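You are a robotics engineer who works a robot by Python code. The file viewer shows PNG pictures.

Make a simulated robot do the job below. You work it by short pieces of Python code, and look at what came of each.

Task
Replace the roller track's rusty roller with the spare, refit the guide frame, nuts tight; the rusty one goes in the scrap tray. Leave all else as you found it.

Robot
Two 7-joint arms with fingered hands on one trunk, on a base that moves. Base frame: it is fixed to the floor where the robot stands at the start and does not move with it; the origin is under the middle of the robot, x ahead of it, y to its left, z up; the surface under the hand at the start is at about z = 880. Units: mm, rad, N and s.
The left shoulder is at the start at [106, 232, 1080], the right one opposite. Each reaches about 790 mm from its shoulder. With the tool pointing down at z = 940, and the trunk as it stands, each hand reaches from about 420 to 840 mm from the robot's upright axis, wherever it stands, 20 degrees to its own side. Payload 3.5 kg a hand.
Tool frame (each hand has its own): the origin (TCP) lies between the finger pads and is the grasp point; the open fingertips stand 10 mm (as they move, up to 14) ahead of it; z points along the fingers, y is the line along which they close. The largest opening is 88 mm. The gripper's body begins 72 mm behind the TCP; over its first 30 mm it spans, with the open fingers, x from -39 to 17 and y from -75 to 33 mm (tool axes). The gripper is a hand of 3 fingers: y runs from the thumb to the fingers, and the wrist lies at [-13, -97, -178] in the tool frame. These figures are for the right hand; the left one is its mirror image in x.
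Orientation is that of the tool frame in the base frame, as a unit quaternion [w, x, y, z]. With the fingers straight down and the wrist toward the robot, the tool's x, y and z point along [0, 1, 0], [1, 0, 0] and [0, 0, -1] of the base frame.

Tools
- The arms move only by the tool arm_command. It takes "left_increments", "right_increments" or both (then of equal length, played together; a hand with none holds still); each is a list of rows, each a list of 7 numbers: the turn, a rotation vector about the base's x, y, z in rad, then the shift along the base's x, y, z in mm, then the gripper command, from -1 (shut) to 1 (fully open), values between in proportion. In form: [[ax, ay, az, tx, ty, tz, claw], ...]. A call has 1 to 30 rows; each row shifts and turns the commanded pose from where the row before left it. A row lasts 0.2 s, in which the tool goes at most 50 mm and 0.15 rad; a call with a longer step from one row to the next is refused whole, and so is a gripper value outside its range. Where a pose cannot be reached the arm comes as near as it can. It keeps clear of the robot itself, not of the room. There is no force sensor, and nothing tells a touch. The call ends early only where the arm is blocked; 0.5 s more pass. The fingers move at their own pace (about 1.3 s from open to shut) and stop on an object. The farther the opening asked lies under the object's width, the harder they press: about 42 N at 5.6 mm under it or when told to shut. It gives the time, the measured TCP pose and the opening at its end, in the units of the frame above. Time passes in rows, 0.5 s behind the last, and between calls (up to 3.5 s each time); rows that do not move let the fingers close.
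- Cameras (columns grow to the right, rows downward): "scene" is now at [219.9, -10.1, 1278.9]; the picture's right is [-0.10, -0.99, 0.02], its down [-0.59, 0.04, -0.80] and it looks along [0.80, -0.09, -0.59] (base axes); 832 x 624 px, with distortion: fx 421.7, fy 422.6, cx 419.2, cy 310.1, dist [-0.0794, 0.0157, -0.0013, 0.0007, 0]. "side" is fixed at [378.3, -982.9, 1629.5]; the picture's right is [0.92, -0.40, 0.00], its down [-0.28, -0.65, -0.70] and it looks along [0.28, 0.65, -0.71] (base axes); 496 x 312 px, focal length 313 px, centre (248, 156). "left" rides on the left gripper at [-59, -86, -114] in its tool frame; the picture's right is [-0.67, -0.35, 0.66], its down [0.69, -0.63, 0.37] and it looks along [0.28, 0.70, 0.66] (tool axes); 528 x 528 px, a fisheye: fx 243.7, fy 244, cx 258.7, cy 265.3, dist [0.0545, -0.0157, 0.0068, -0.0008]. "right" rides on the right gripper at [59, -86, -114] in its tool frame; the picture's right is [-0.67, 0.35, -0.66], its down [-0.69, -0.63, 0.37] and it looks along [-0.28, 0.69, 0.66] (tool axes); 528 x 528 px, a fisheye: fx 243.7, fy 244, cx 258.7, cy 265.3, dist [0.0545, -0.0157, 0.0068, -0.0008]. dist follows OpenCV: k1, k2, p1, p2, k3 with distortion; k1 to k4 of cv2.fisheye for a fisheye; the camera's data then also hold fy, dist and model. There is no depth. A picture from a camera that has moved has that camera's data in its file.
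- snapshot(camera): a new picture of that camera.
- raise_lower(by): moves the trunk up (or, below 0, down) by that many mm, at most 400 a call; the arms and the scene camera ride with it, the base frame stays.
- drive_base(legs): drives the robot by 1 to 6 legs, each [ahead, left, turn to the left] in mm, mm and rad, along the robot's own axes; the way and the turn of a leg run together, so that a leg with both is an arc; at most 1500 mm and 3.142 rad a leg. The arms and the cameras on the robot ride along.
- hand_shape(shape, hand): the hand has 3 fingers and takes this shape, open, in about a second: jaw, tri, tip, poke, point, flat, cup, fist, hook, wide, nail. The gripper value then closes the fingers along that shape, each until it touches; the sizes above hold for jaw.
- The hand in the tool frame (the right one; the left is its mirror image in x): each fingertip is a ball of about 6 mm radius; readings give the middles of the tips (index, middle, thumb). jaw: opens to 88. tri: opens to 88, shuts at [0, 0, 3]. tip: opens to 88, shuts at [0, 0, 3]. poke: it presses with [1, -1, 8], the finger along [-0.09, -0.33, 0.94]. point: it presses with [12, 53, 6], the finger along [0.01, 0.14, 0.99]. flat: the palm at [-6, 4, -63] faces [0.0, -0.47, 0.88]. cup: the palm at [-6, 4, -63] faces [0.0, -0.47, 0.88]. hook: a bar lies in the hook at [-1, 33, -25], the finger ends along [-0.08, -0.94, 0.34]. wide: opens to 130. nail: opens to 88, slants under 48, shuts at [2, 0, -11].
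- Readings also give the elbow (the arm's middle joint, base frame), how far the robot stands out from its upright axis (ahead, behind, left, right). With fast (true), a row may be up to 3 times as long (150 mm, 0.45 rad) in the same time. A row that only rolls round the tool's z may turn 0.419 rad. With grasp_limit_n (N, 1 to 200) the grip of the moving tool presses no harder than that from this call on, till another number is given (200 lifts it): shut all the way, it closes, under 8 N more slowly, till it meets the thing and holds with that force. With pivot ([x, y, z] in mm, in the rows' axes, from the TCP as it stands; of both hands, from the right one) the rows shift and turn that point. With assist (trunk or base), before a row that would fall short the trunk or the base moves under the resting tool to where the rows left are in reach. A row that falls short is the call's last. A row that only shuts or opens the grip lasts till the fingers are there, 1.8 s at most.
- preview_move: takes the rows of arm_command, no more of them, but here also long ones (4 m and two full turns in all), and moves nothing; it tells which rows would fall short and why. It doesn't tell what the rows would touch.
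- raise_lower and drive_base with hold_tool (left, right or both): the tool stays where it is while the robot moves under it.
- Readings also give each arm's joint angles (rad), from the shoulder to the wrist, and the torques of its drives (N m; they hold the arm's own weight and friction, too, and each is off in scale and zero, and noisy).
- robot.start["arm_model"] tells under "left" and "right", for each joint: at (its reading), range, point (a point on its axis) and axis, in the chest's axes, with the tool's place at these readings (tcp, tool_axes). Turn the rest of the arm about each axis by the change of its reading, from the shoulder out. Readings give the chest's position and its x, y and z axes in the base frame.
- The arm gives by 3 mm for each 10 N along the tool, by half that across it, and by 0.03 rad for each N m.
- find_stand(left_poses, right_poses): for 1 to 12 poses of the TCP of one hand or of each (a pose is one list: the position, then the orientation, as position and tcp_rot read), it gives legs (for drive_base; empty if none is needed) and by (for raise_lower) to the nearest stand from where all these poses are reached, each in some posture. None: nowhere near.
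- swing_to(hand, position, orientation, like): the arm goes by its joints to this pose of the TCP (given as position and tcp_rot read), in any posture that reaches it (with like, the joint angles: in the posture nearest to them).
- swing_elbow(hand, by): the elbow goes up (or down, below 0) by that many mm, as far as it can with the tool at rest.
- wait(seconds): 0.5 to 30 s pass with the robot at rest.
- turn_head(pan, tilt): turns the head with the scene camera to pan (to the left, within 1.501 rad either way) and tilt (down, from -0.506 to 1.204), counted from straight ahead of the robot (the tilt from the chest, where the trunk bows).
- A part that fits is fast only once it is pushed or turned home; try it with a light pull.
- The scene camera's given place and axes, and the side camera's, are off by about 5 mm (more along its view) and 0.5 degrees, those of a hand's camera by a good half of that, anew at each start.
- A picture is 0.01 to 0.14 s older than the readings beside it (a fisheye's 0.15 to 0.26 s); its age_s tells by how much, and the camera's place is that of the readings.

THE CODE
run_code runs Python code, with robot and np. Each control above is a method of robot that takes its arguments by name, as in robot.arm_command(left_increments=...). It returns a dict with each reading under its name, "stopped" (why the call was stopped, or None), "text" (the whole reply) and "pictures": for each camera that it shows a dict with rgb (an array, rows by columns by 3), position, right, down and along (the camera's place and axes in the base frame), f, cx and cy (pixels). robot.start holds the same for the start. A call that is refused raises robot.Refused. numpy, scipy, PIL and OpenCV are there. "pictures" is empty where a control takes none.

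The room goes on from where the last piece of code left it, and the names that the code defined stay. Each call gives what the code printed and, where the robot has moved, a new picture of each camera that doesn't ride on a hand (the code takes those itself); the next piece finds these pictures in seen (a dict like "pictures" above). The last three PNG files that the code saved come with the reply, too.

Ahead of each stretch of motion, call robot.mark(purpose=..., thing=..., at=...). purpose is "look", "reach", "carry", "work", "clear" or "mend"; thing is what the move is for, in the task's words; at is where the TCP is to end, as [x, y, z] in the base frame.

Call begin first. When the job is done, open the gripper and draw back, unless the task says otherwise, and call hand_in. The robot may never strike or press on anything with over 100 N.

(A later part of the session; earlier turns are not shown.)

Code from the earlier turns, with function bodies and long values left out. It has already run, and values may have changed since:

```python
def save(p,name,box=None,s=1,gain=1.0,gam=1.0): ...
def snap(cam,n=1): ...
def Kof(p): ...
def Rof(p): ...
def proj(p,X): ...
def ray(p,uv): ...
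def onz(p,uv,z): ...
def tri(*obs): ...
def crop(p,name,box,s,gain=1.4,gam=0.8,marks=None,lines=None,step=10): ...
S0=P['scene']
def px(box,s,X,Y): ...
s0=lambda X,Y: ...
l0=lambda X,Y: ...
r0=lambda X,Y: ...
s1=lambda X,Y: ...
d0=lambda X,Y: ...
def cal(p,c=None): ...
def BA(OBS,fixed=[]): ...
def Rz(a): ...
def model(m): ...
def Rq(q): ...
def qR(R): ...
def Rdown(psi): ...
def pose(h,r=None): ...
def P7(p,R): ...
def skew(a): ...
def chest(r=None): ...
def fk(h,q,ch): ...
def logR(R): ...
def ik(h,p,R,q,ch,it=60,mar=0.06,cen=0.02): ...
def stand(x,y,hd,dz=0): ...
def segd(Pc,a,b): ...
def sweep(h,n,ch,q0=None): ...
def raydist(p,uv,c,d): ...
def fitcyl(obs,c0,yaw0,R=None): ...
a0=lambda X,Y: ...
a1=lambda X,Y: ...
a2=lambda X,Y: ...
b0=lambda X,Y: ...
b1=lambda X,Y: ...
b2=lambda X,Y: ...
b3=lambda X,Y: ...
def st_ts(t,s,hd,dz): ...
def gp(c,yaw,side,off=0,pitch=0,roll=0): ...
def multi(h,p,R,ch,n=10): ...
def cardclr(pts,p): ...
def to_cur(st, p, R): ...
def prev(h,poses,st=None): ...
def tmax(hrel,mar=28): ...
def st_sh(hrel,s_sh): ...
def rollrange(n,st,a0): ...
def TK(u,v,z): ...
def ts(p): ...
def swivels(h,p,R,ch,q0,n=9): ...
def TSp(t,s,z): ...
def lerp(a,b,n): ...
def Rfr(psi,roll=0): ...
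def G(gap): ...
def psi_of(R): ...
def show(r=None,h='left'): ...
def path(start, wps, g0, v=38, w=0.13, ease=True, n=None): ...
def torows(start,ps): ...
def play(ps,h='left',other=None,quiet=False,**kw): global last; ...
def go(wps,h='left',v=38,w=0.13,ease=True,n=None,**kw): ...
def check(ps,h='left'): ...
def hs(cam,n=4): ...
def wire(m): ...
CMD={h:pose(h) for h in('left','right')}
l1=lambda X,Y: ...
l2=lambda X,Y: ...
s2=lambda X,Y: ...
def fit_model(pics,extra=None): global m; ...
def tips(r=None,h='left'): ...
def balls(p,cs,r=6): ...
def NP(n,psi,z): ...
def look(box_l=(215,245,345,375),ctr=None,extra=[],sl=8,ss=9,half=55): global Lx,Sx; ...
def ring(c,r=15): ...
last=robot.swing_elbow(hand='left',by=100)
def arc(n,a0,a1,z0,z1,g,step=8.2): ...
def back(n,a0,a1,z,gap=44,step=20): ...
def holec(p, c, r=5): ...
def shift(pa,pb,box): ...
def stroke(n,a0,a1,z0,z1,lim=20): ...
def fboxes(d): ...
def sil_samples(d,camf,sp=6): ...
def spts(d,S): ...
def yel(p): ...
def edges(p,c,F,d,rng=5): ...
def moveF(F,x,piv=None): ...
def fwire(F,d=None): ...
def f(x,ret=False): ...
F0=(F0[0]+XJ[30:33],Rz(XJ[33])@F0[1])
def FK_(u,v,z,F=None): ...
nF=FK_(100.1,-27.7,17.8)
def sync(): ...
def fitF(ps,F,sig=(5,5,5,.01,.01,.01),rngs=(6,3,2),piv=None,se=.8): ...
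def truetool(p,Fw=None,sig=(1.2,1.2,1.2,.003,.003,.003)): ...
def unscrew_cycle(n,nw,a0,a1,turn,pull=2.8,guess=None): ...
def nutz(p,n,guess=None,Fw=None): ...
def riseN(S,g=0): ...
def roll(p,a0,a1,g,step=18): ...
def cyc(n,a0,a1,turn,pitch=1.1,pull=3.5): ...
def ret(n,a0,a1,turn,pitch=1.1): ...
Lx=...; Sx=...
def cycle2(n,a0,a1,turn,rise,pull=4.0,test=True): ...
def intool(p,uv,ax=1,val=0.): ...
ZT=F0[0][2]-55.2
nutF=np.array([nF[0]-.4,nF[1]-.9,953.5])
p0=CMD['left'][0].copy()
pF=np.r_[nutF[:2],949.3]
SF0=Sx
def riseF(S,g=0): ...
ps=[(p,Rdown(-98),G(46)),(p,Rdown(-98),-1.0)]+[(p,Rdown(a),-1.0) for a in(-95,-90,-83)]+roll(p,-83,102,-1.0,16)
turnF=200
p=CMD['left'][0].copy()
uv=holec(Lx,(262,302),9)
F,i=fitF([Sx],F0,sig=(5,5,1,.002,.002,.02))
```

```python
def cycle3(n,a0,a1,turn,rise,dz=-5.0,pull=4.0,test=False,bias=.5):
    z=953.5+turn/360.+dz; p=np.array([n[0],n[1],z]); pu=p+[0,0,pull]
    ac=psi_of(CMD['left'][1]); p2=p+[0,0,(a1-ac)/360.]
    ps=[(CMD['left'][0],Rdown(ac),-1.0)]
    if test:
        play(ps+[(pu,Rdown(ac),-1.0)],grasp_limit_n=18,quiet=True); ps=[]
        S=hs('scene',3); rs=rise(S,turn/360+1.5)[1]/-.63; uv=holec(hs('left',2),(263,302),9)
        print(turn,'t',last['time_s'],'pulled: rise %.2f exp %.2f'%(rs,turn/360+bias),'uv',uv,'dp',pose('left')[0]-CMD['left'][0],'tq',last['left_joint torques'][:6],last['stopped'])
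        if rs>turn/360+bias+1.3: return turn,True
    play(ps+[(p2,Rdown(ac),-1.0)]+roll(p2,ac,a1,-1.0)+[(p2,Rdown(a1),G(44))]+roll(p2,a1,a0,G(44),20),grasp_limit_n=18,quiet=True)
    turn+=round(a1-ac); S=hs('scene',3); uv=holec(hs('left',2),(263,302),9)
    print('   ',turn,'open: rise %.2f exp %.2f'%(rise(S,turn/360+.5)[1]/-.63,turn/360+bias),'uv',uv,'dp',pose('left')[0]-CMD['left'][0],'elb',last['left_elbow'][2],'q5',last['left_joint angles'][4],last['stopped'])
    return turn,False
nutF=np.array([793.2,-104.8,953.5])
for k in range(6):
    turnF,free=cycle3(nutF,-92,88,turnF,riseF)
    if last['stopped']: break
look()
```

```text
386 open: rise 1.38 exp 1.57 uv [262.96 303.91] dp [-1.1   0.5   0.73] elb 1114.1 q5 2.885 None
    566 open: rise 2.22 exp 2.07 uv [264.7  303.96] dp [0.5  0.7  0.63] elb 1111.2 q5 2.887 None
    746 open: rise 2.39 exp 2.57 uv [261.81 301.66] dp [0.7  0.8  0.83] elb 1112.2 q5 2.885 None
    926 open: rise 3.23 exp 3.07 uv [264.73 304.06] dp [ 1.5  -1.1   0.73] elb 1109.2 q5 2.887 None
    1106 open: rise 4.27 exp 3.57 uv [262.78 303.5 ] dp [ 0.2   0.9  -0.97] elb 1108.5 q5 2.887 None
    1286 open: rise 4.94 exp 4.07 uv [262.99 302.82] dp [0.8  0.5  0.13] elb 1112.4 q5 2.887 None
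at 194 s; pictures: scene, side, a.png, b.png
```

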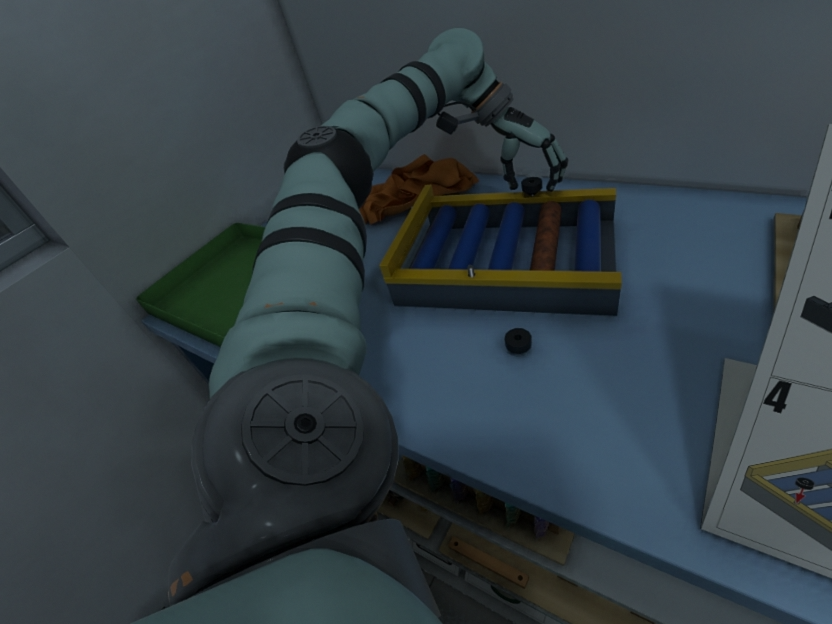

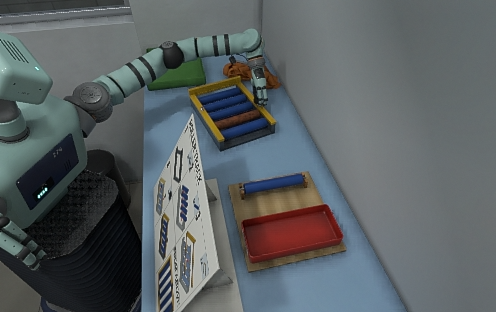

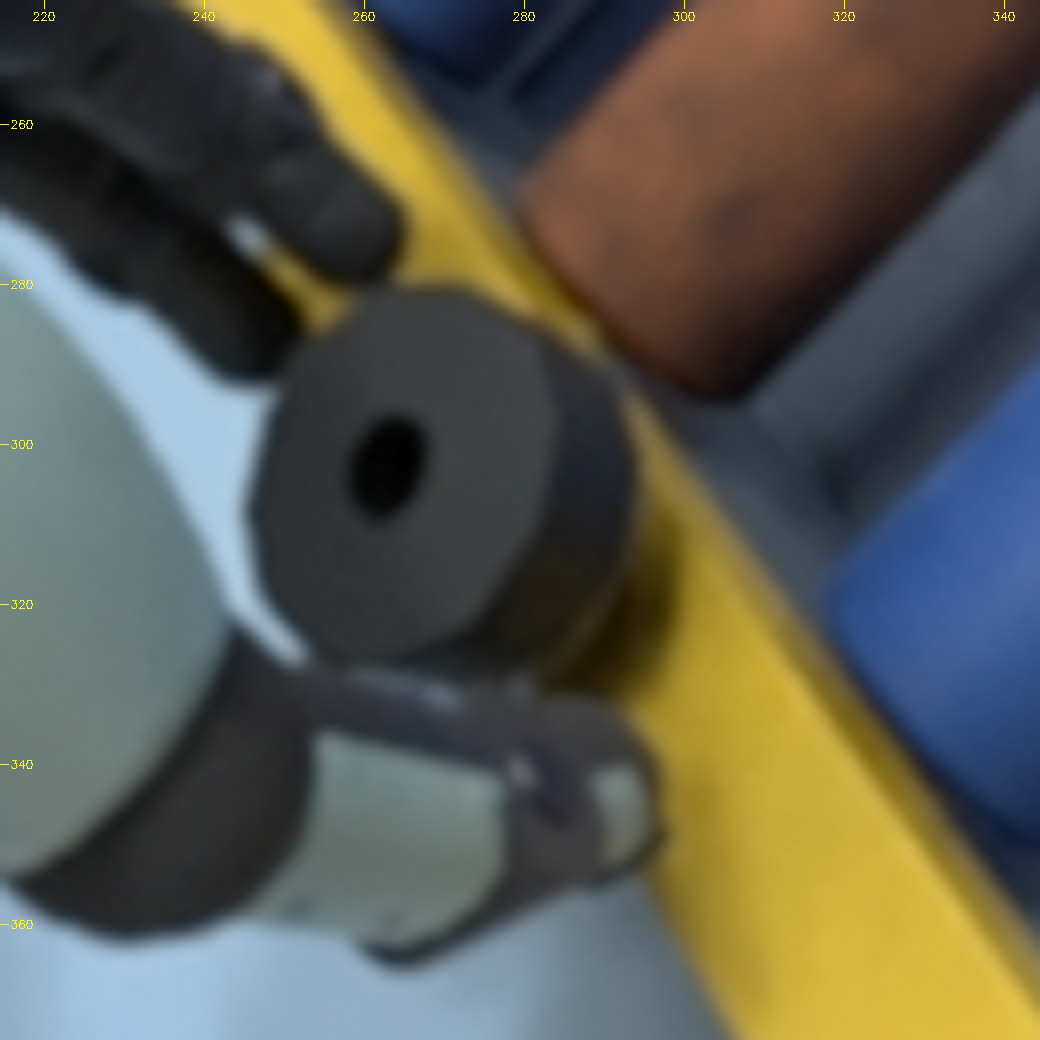

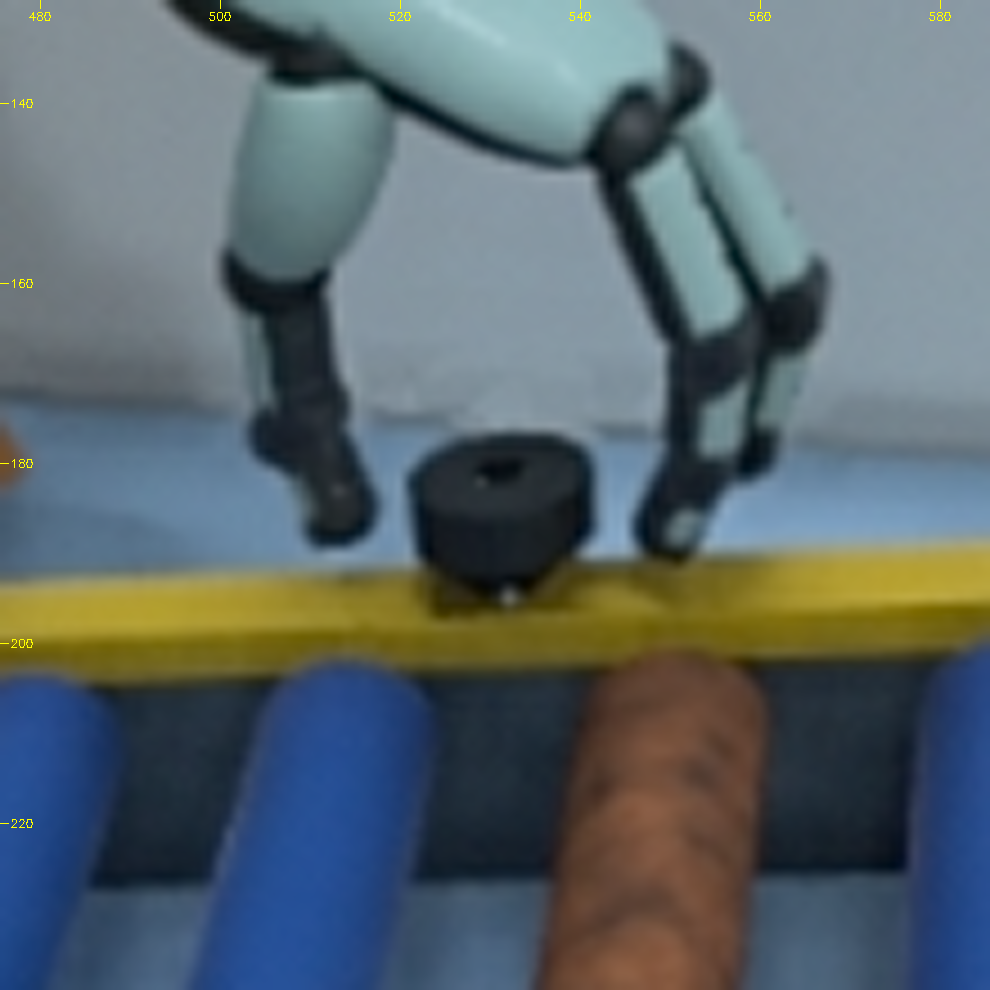

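```python
turnF,free=cycle3(nutF,-92,88,turnF,riseF,dz=-4.4)
p=CMD['left'][0]-Rdown(-92)@[1.3,0,0]-[0,0,.5]
play([(p,Rdown(-92),G(44)),(p,Rdown(-92),-1.0),(p+[0,0,2],Rdown(-92),-1.0),(p+[0,0,5],Rdown(-92),-1.0)],grasp_limit_n=12)
look(); print(riseF(Sx,8)[1]/-.63,holec(Lx,(263,302),9))
```

```text
1466 open: rise 4.94 exp 4.57 uv [264.98 302.67] dp [ 2.4  -0.1   0.43] elb 1111.2 q5 2.887 None
t 203.7 left p [ 794.  -104.1  955.1] psi -91.8 dp [ 2.1   0.65 -2.57] dr [0.35 0.11 0.17] gap 24.2 stop None
   tips [[-5.6, 18.0, 4.5], [10.4, 18.4, 3.6], [-1.5, -19.6, 1.7]] q [1.311, 1.566, -0.979, 0.815, 2.827, -1.789, -0.723] elb [527.4, 57.7, 1107.1] tq [16.05, 12.93, 6.73, -2.34, 0.65, 0.87, 0.0] chest [51.4, -202.4, 1065.8]
5.440539449670533 [263.22 303.72]
at 204 s; pictures: scene, side, a.png, b.png
```

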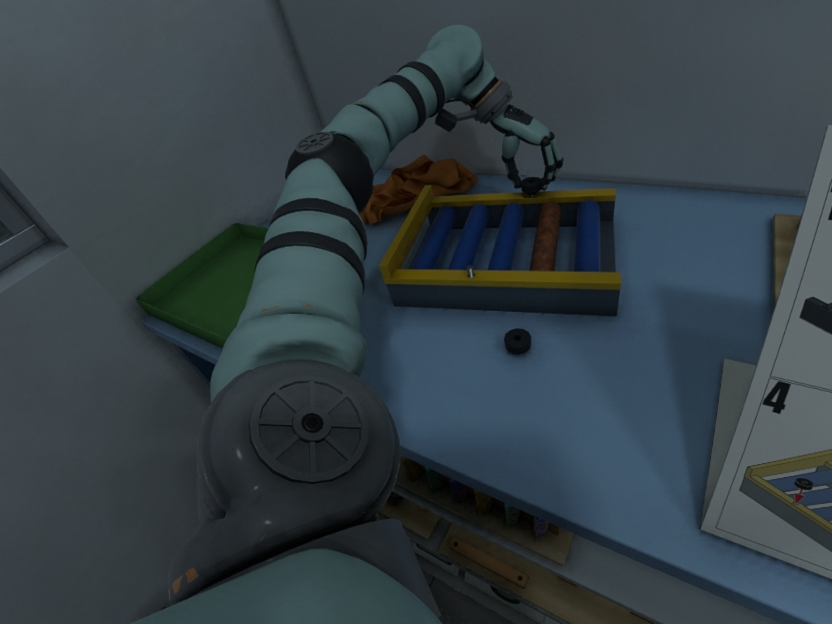

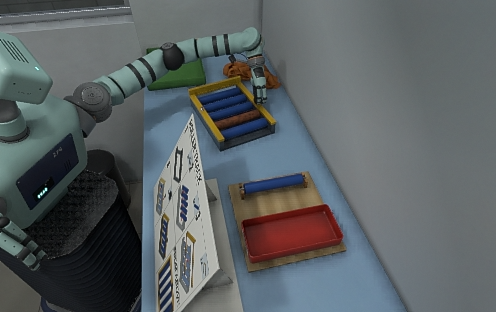

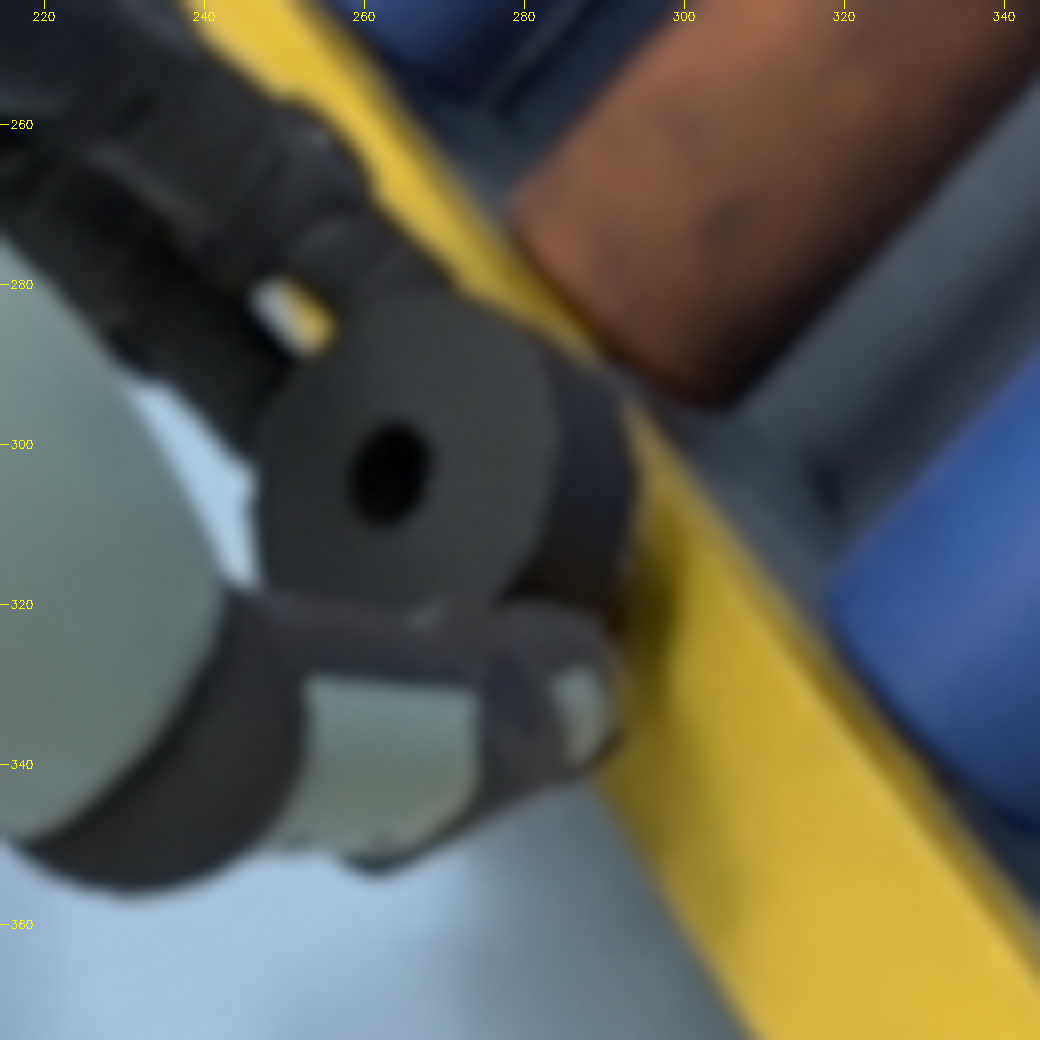

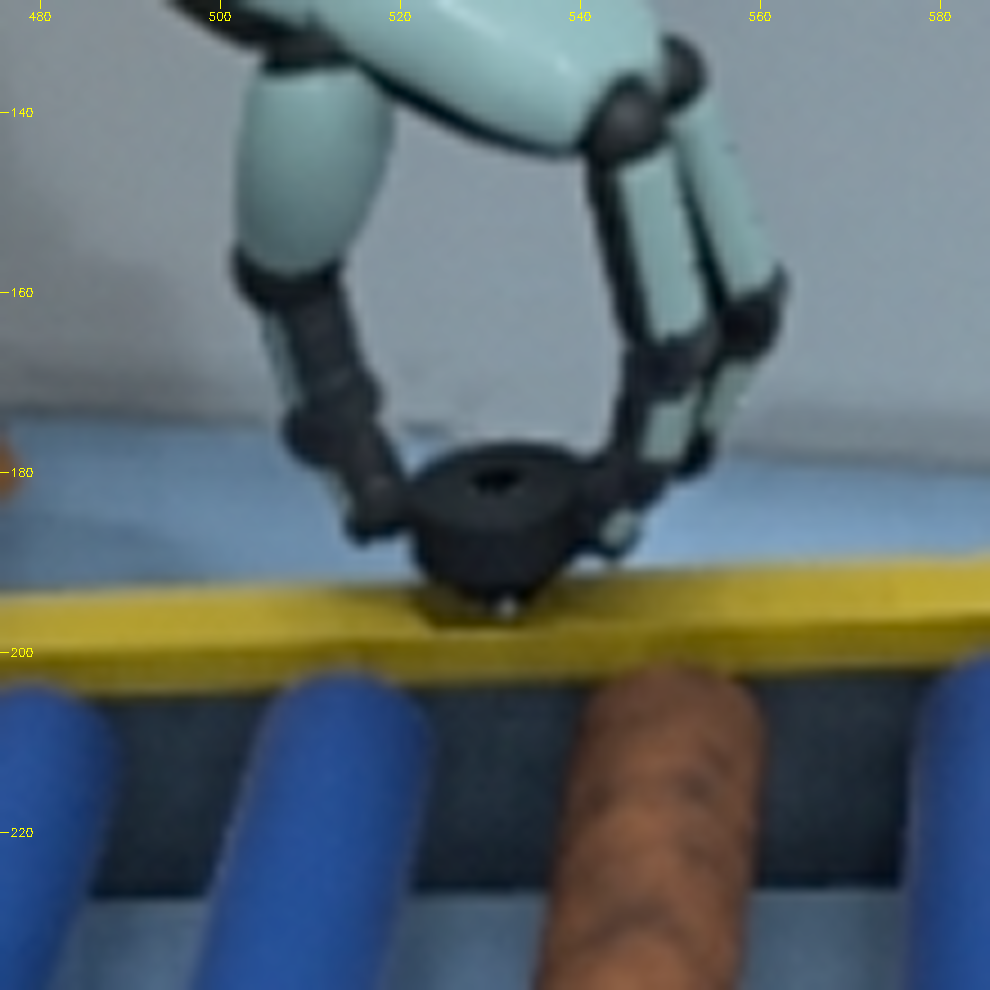

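```python
p=np.r_[nutF[:2],CMD['left'][0][2]-1.5]
play([(p,Rdown(-92),-1.0)]+roll(p,-92,88,-1.0,16),grasp_limit_n=15); turnF+=180
look(); print(riseF(Sx,8)[1]/-.63,holec(Lx,(263,302),9))
```

```text
t 207.1 left p [ 793.3 -105.5  958.9] psi 88.5 dp [ 0.1  -0.7   2.73] dr [-0.23  0.    0.51] gap 23.5 stop None
   tips [[-5.6, 16.6, 3.7], [8.8, 17.1, 3.9], [-0.3, -20.1, 2.4]] q [1.995, 1.311, -2.005, 0.974, 2.409, -2.264, 3.012] elb [539.5, -40.3, 1168.6] tq [18.05, 1.54, 4.85, -4.14, -0.32, 0.05, 0.07] chest [49.7, -200.9, 1067.8]
6.573422556754892 [262.48 306.37]
at 207 s; pictures: scene, side, a.png, b.png
```

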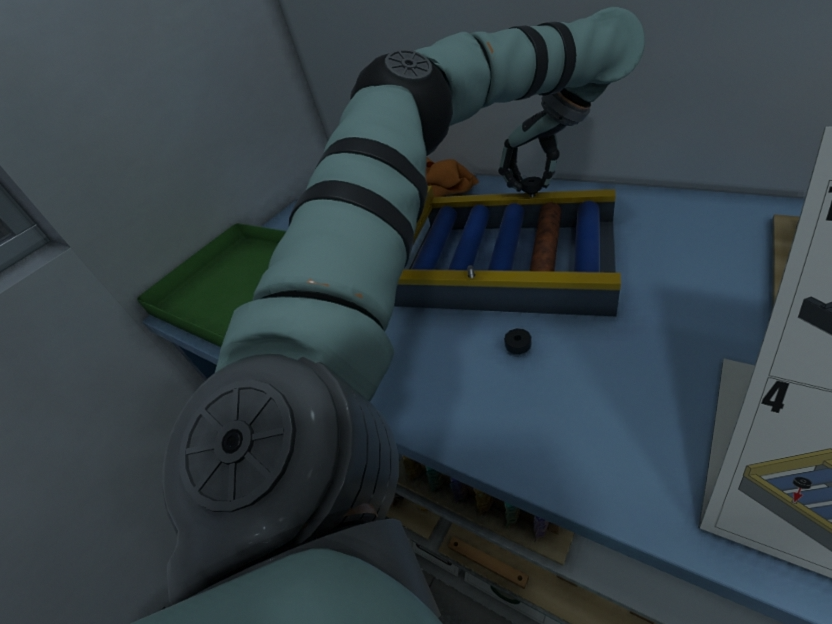

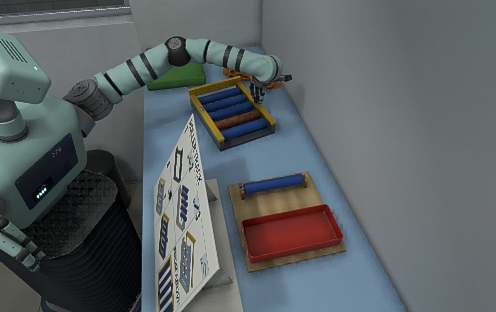

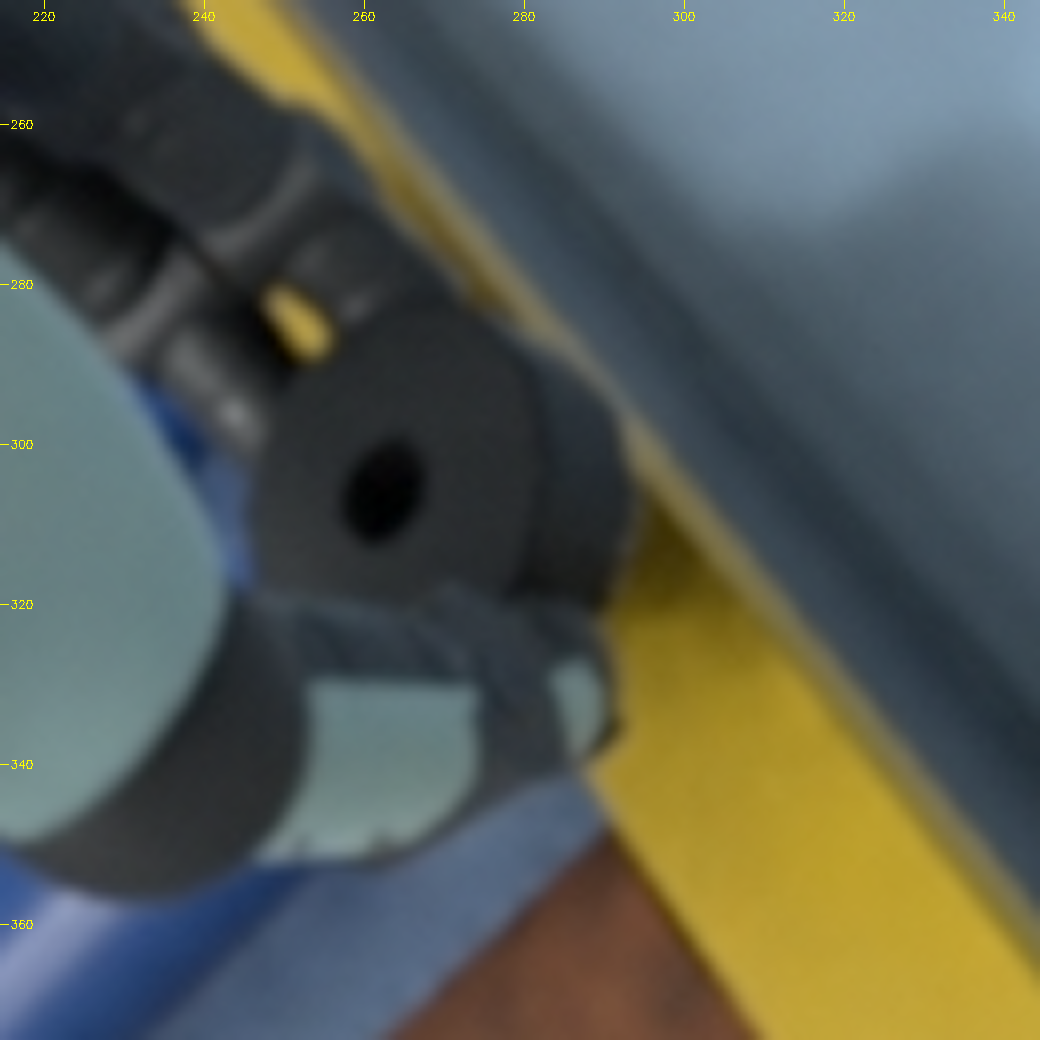

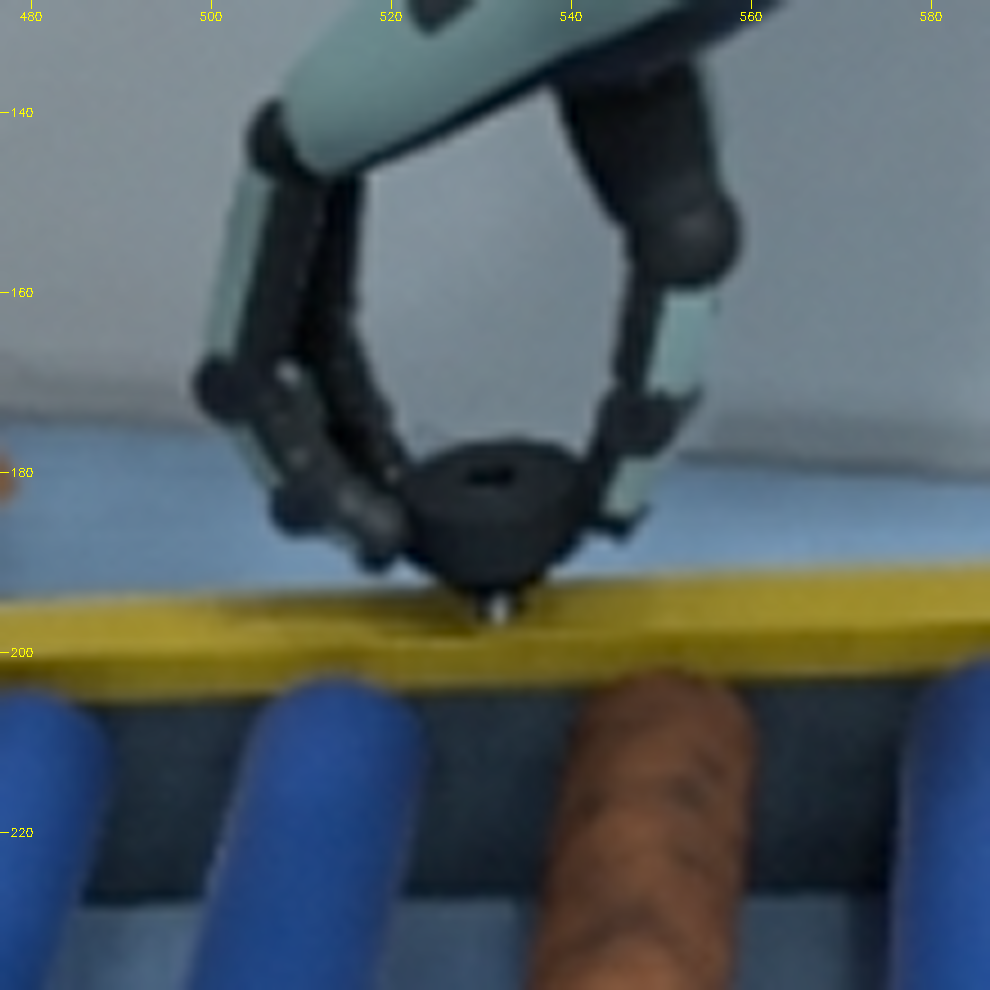

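```python
p=CMD['left'][0].copy()
play([(p+[0,0,3],Rdown(88),-1.0),(p+[0,0,6],Rdown(88),-1.0)])
look(); print(riseF(Sx,12)[1]/-.63,holec(Lx,(263,302),9))
```

```text
t 208.6 left p [ 792.5 -104.1  961.7] psi 88.5 dp [-0.7   0.7  -0.47] dr [-0.23  0.12  0.51] gap 23.2 stop None
   tips [[-5.6, 16.6, 3.7], [8.8, 17.1, 3.9], [-1.2, -19.8, 2.3]] q [2.002, 1.311, -2.005, 0.967, 2.416, -2.279, 3.012] elb [536.3, -39.2, 1172.2] tq [18.88, 2.27, 4.19, -4.6, -0.34, -0.31, -0.04] chest [49.6, -201.0, 1067.5]
11.823402333811783 [262.08 306.57]
at 209 s; pictures: scene, side, a.png, b.png
```

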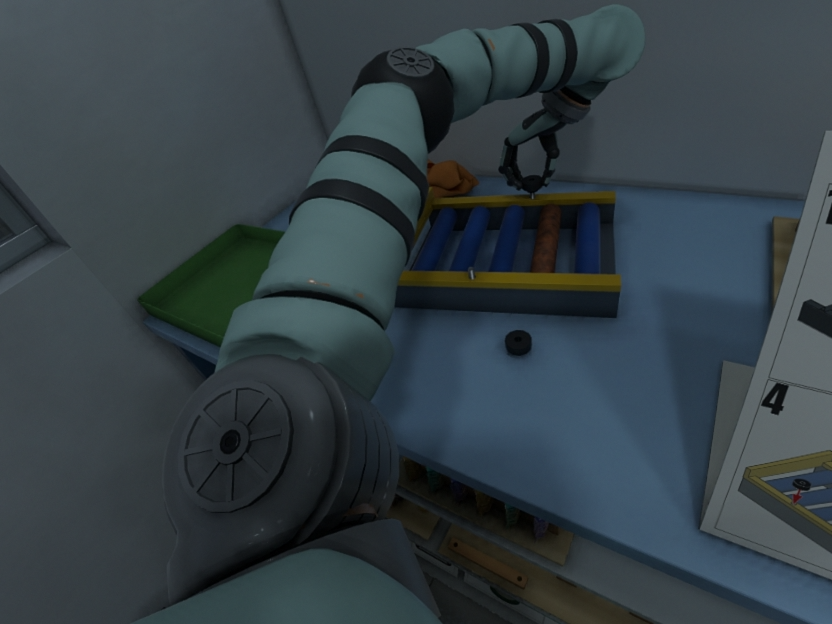

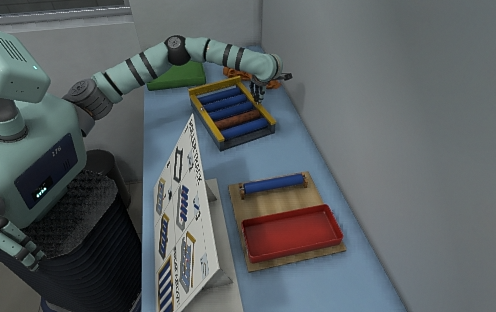

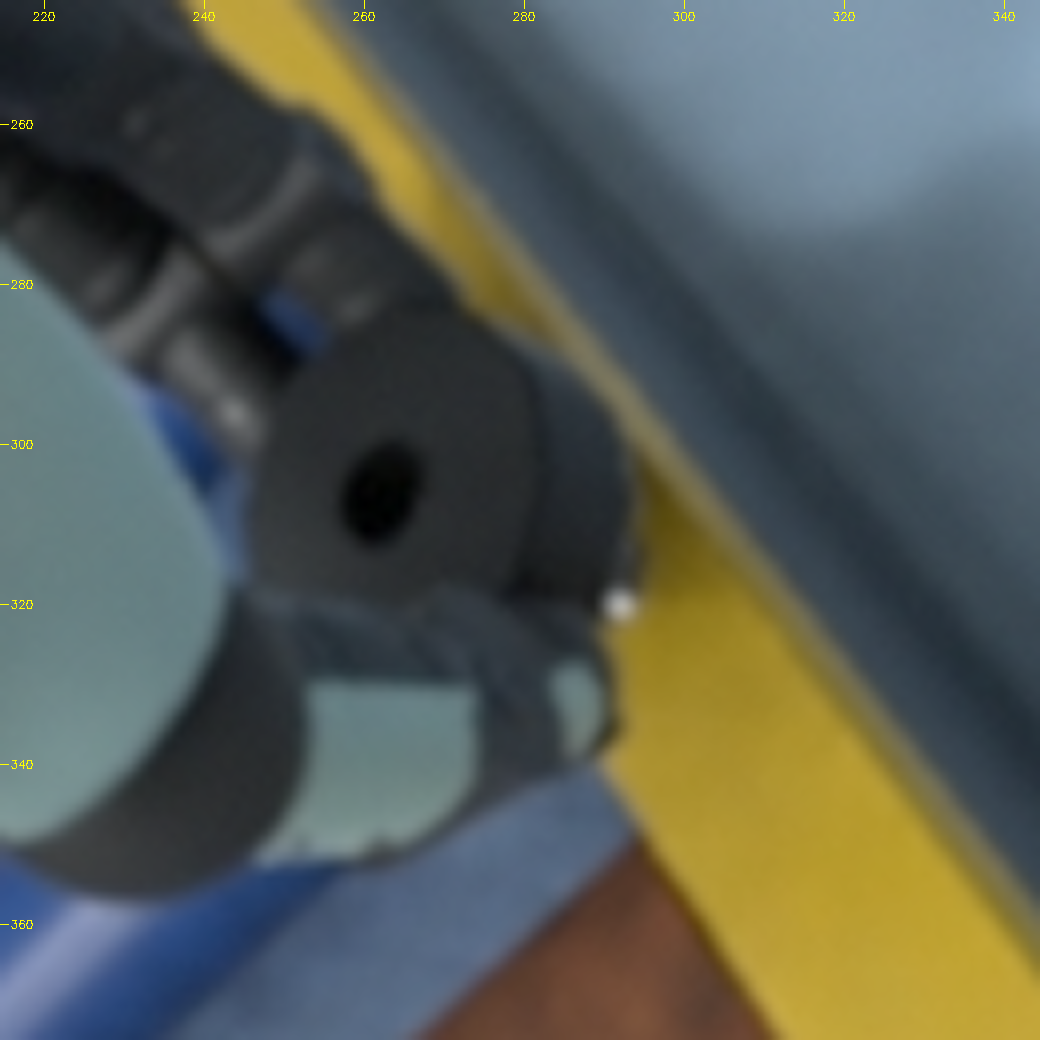

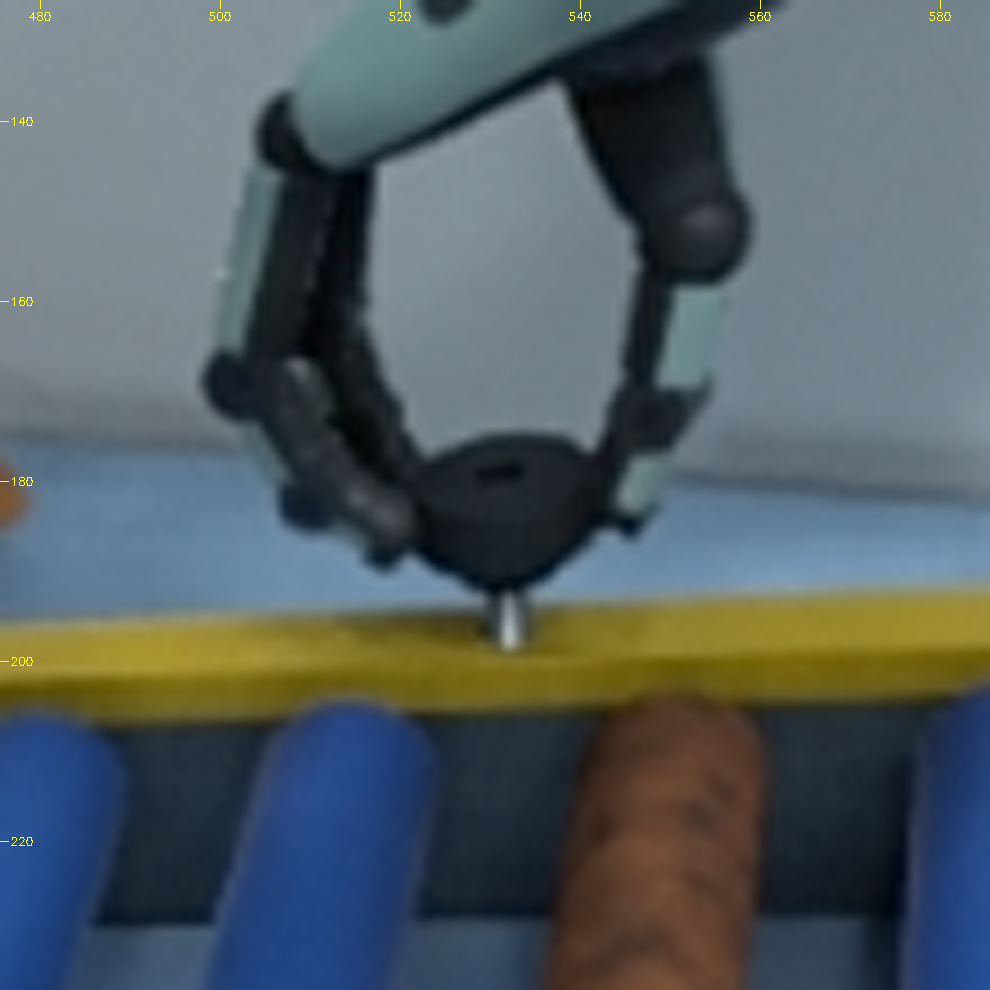

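```python
print(intool(Lx,holec(Lx,(263,302),9),1,-1))
spotF=np.array([540,-205,ZT+17.8-2.2])
robot.mark(purpose='carry',thing='far nut',at=[float(x) for x in spotF])
p0=CMD['left'][0].copy()
ps=[(p0+[0,0,5],Rdown(88),-1.0),(p0+[0,0,13],Rdown(86),-1.0)]
ps+=path(ps[-1],[(p0+[-10,-3,24],Rdown(75),-1.0),(np.r_[600,-185,985],Rdown(-45),-1.0),(np.r_[spotF[:2]+[5,2],965],Rdown(-68),-1.0),(spotF+[0,0,25],Rdown(-75),-1.0)],-1.0,v=30,w=.145)
ps+=[(spotF+[0,0,d],Rdown(-75),-1.0) for d in(14,7,3)]
print(check(ps),len(ps))
```

```text
[ 0.06 -1.   -1.77]
None 28
at 209 s; pictures: scene, side
```

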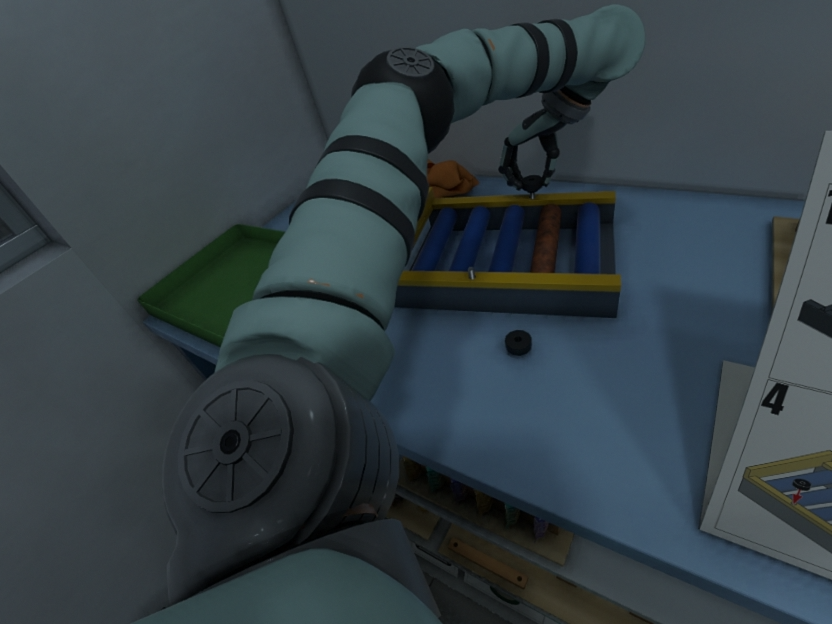

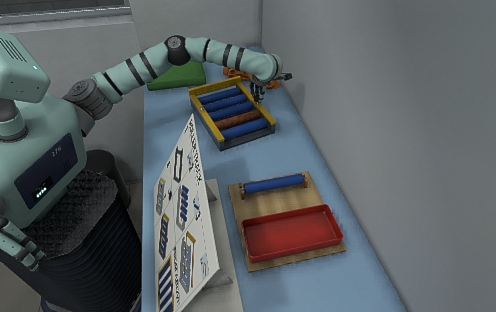

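```python
play(ps)
look(extra=[ring(np.r_[spotF[:2],ZT+17.8])]); uv=holec(Lx,(263,302),9); print(uv,intool(Lx,uv,1,-1))
```

```text
t 214.7 left p [ 541.6 -204.7  900. ] psi -74.5 dp [1.6  0.3  0.89] dr [0.11 0.01 0.51] gap 23.6 stop None
   tips [[-5.6, 16.6, 3.7], [8.8, 17.1, 3.9], [-1.2, -19.8, 2.3]] q [2.047, 2.079, -1.963, 2.354, 1.817, -0.785, 0.281] elb [437.3, 158.8, 1145.0] tq [6.42, 0.17, 5.57, -1.41, -0.03, 0.56, 0.1] chest [50.2, -202.0, 1066.1]
[262.69 306.01] [ 1.24 -1.   -1.62]
at 215 s; pictures: scene, side, a.png, b.png
```

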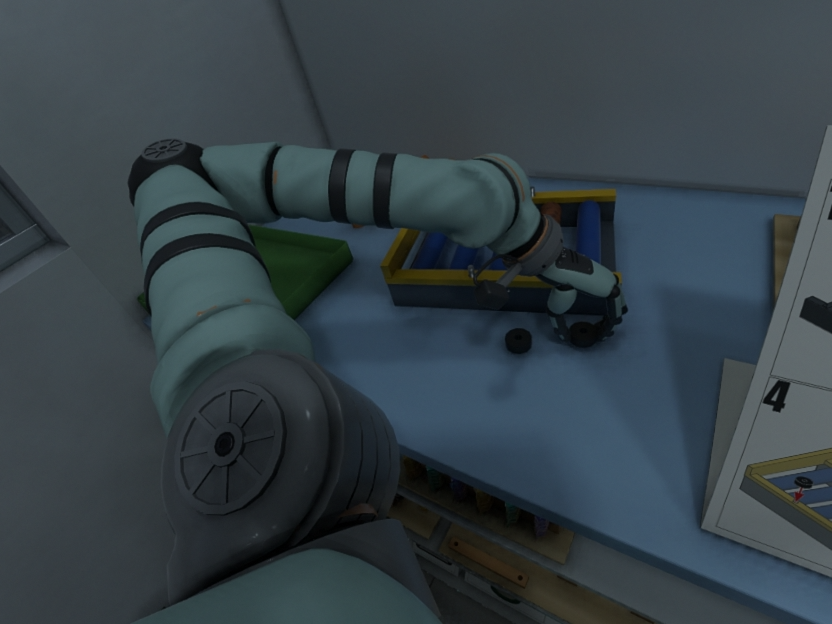

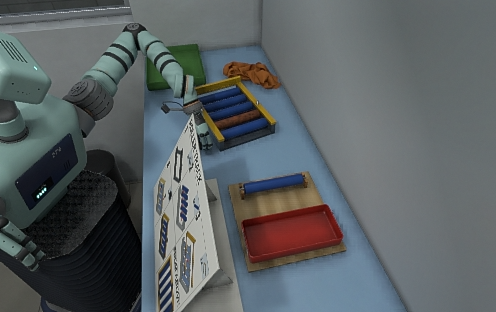

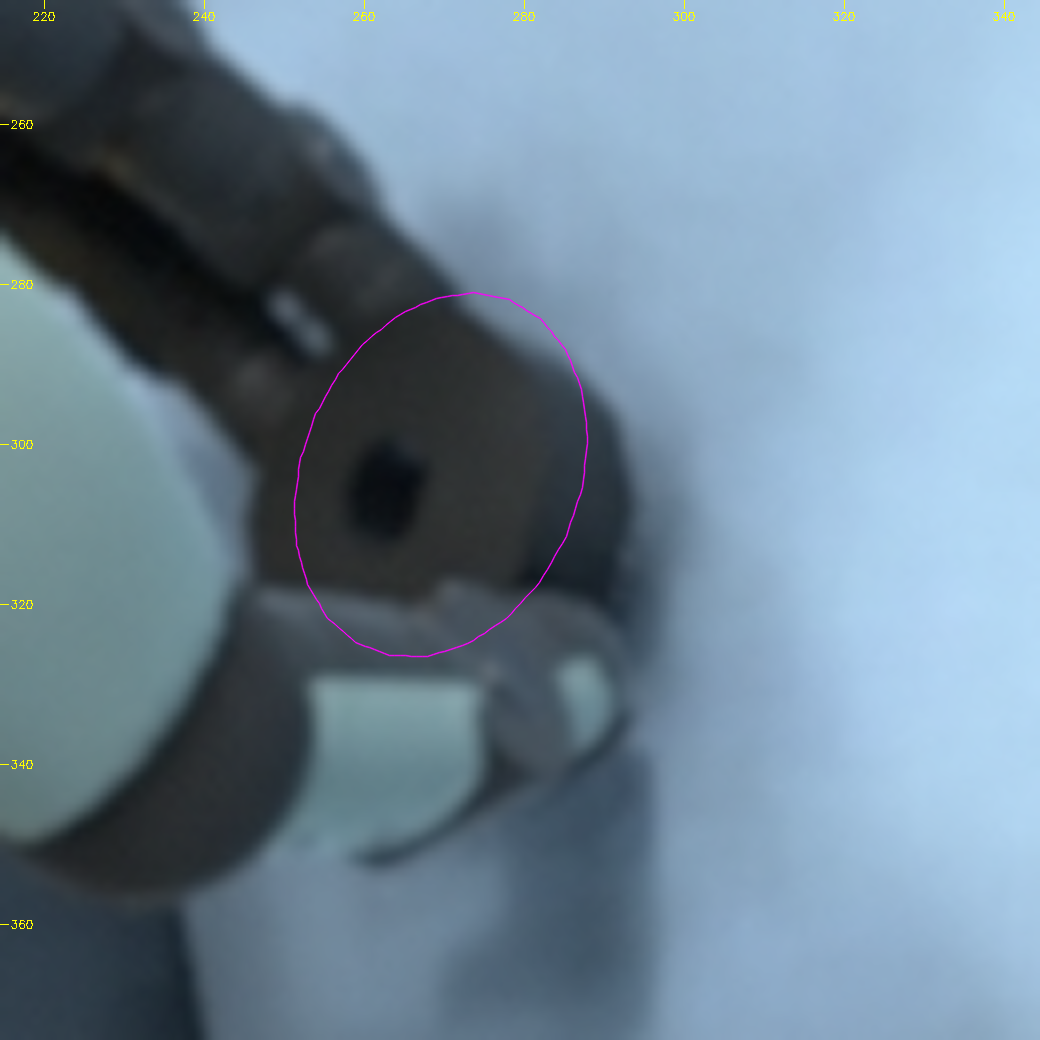

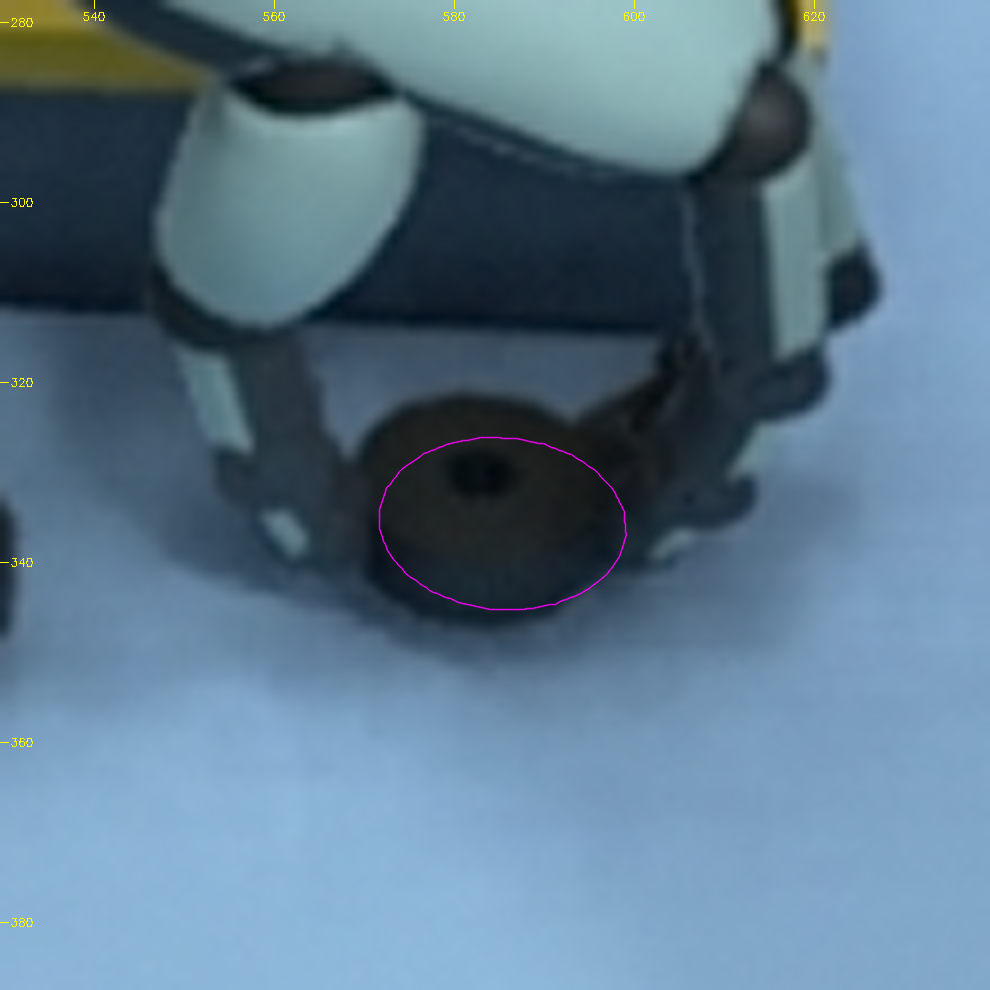

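```python
p0=CMD['left'][0].copy()
play([(p0-[0,0,2.5],Rdown(-75),-1.0),(p0-[0,0,4],Rdown(-75),-1.0),(p0-[0,0,4],Rdown(-75),G(46))])
Lx=hs('left'); Sx=hs('scene'); relF=(CMD['left'][0].copy(),Lx,Sx)
crop(SF0,'a.png',(125,210,365,370),5,2.2,step=20)
crop(S0,'b.png',(0,295,260,525),4,2.2,step=20)
crop(Lx,'c.png',(215,245,345,375),8,1.6,step=20)
```

```text
t 216.4 left p [ 540.5 -203.5  895.8] psi -74.5 dp [0.5  1.5  0.69] dr [0.11 0.01 0.51] gap 44.6 stop None
   tips [[-4.6, 29.0, 3.6], [9.0, 28.3, 3.0], [-0.3, -30.1, 2.1]] q [2.039, 2.072, -1.969, 2.354, 1.796, -0.768, 0.286] elb [437.6, 156.6, 1151.0] tq [5.78, -0.13, 5.91, -1.56, -0.02, 0.6, -0.01] chest [50.2, -202.0, 1066.1]
at 216 s; pictures: scene, side, a.png, b.png, c.png
```

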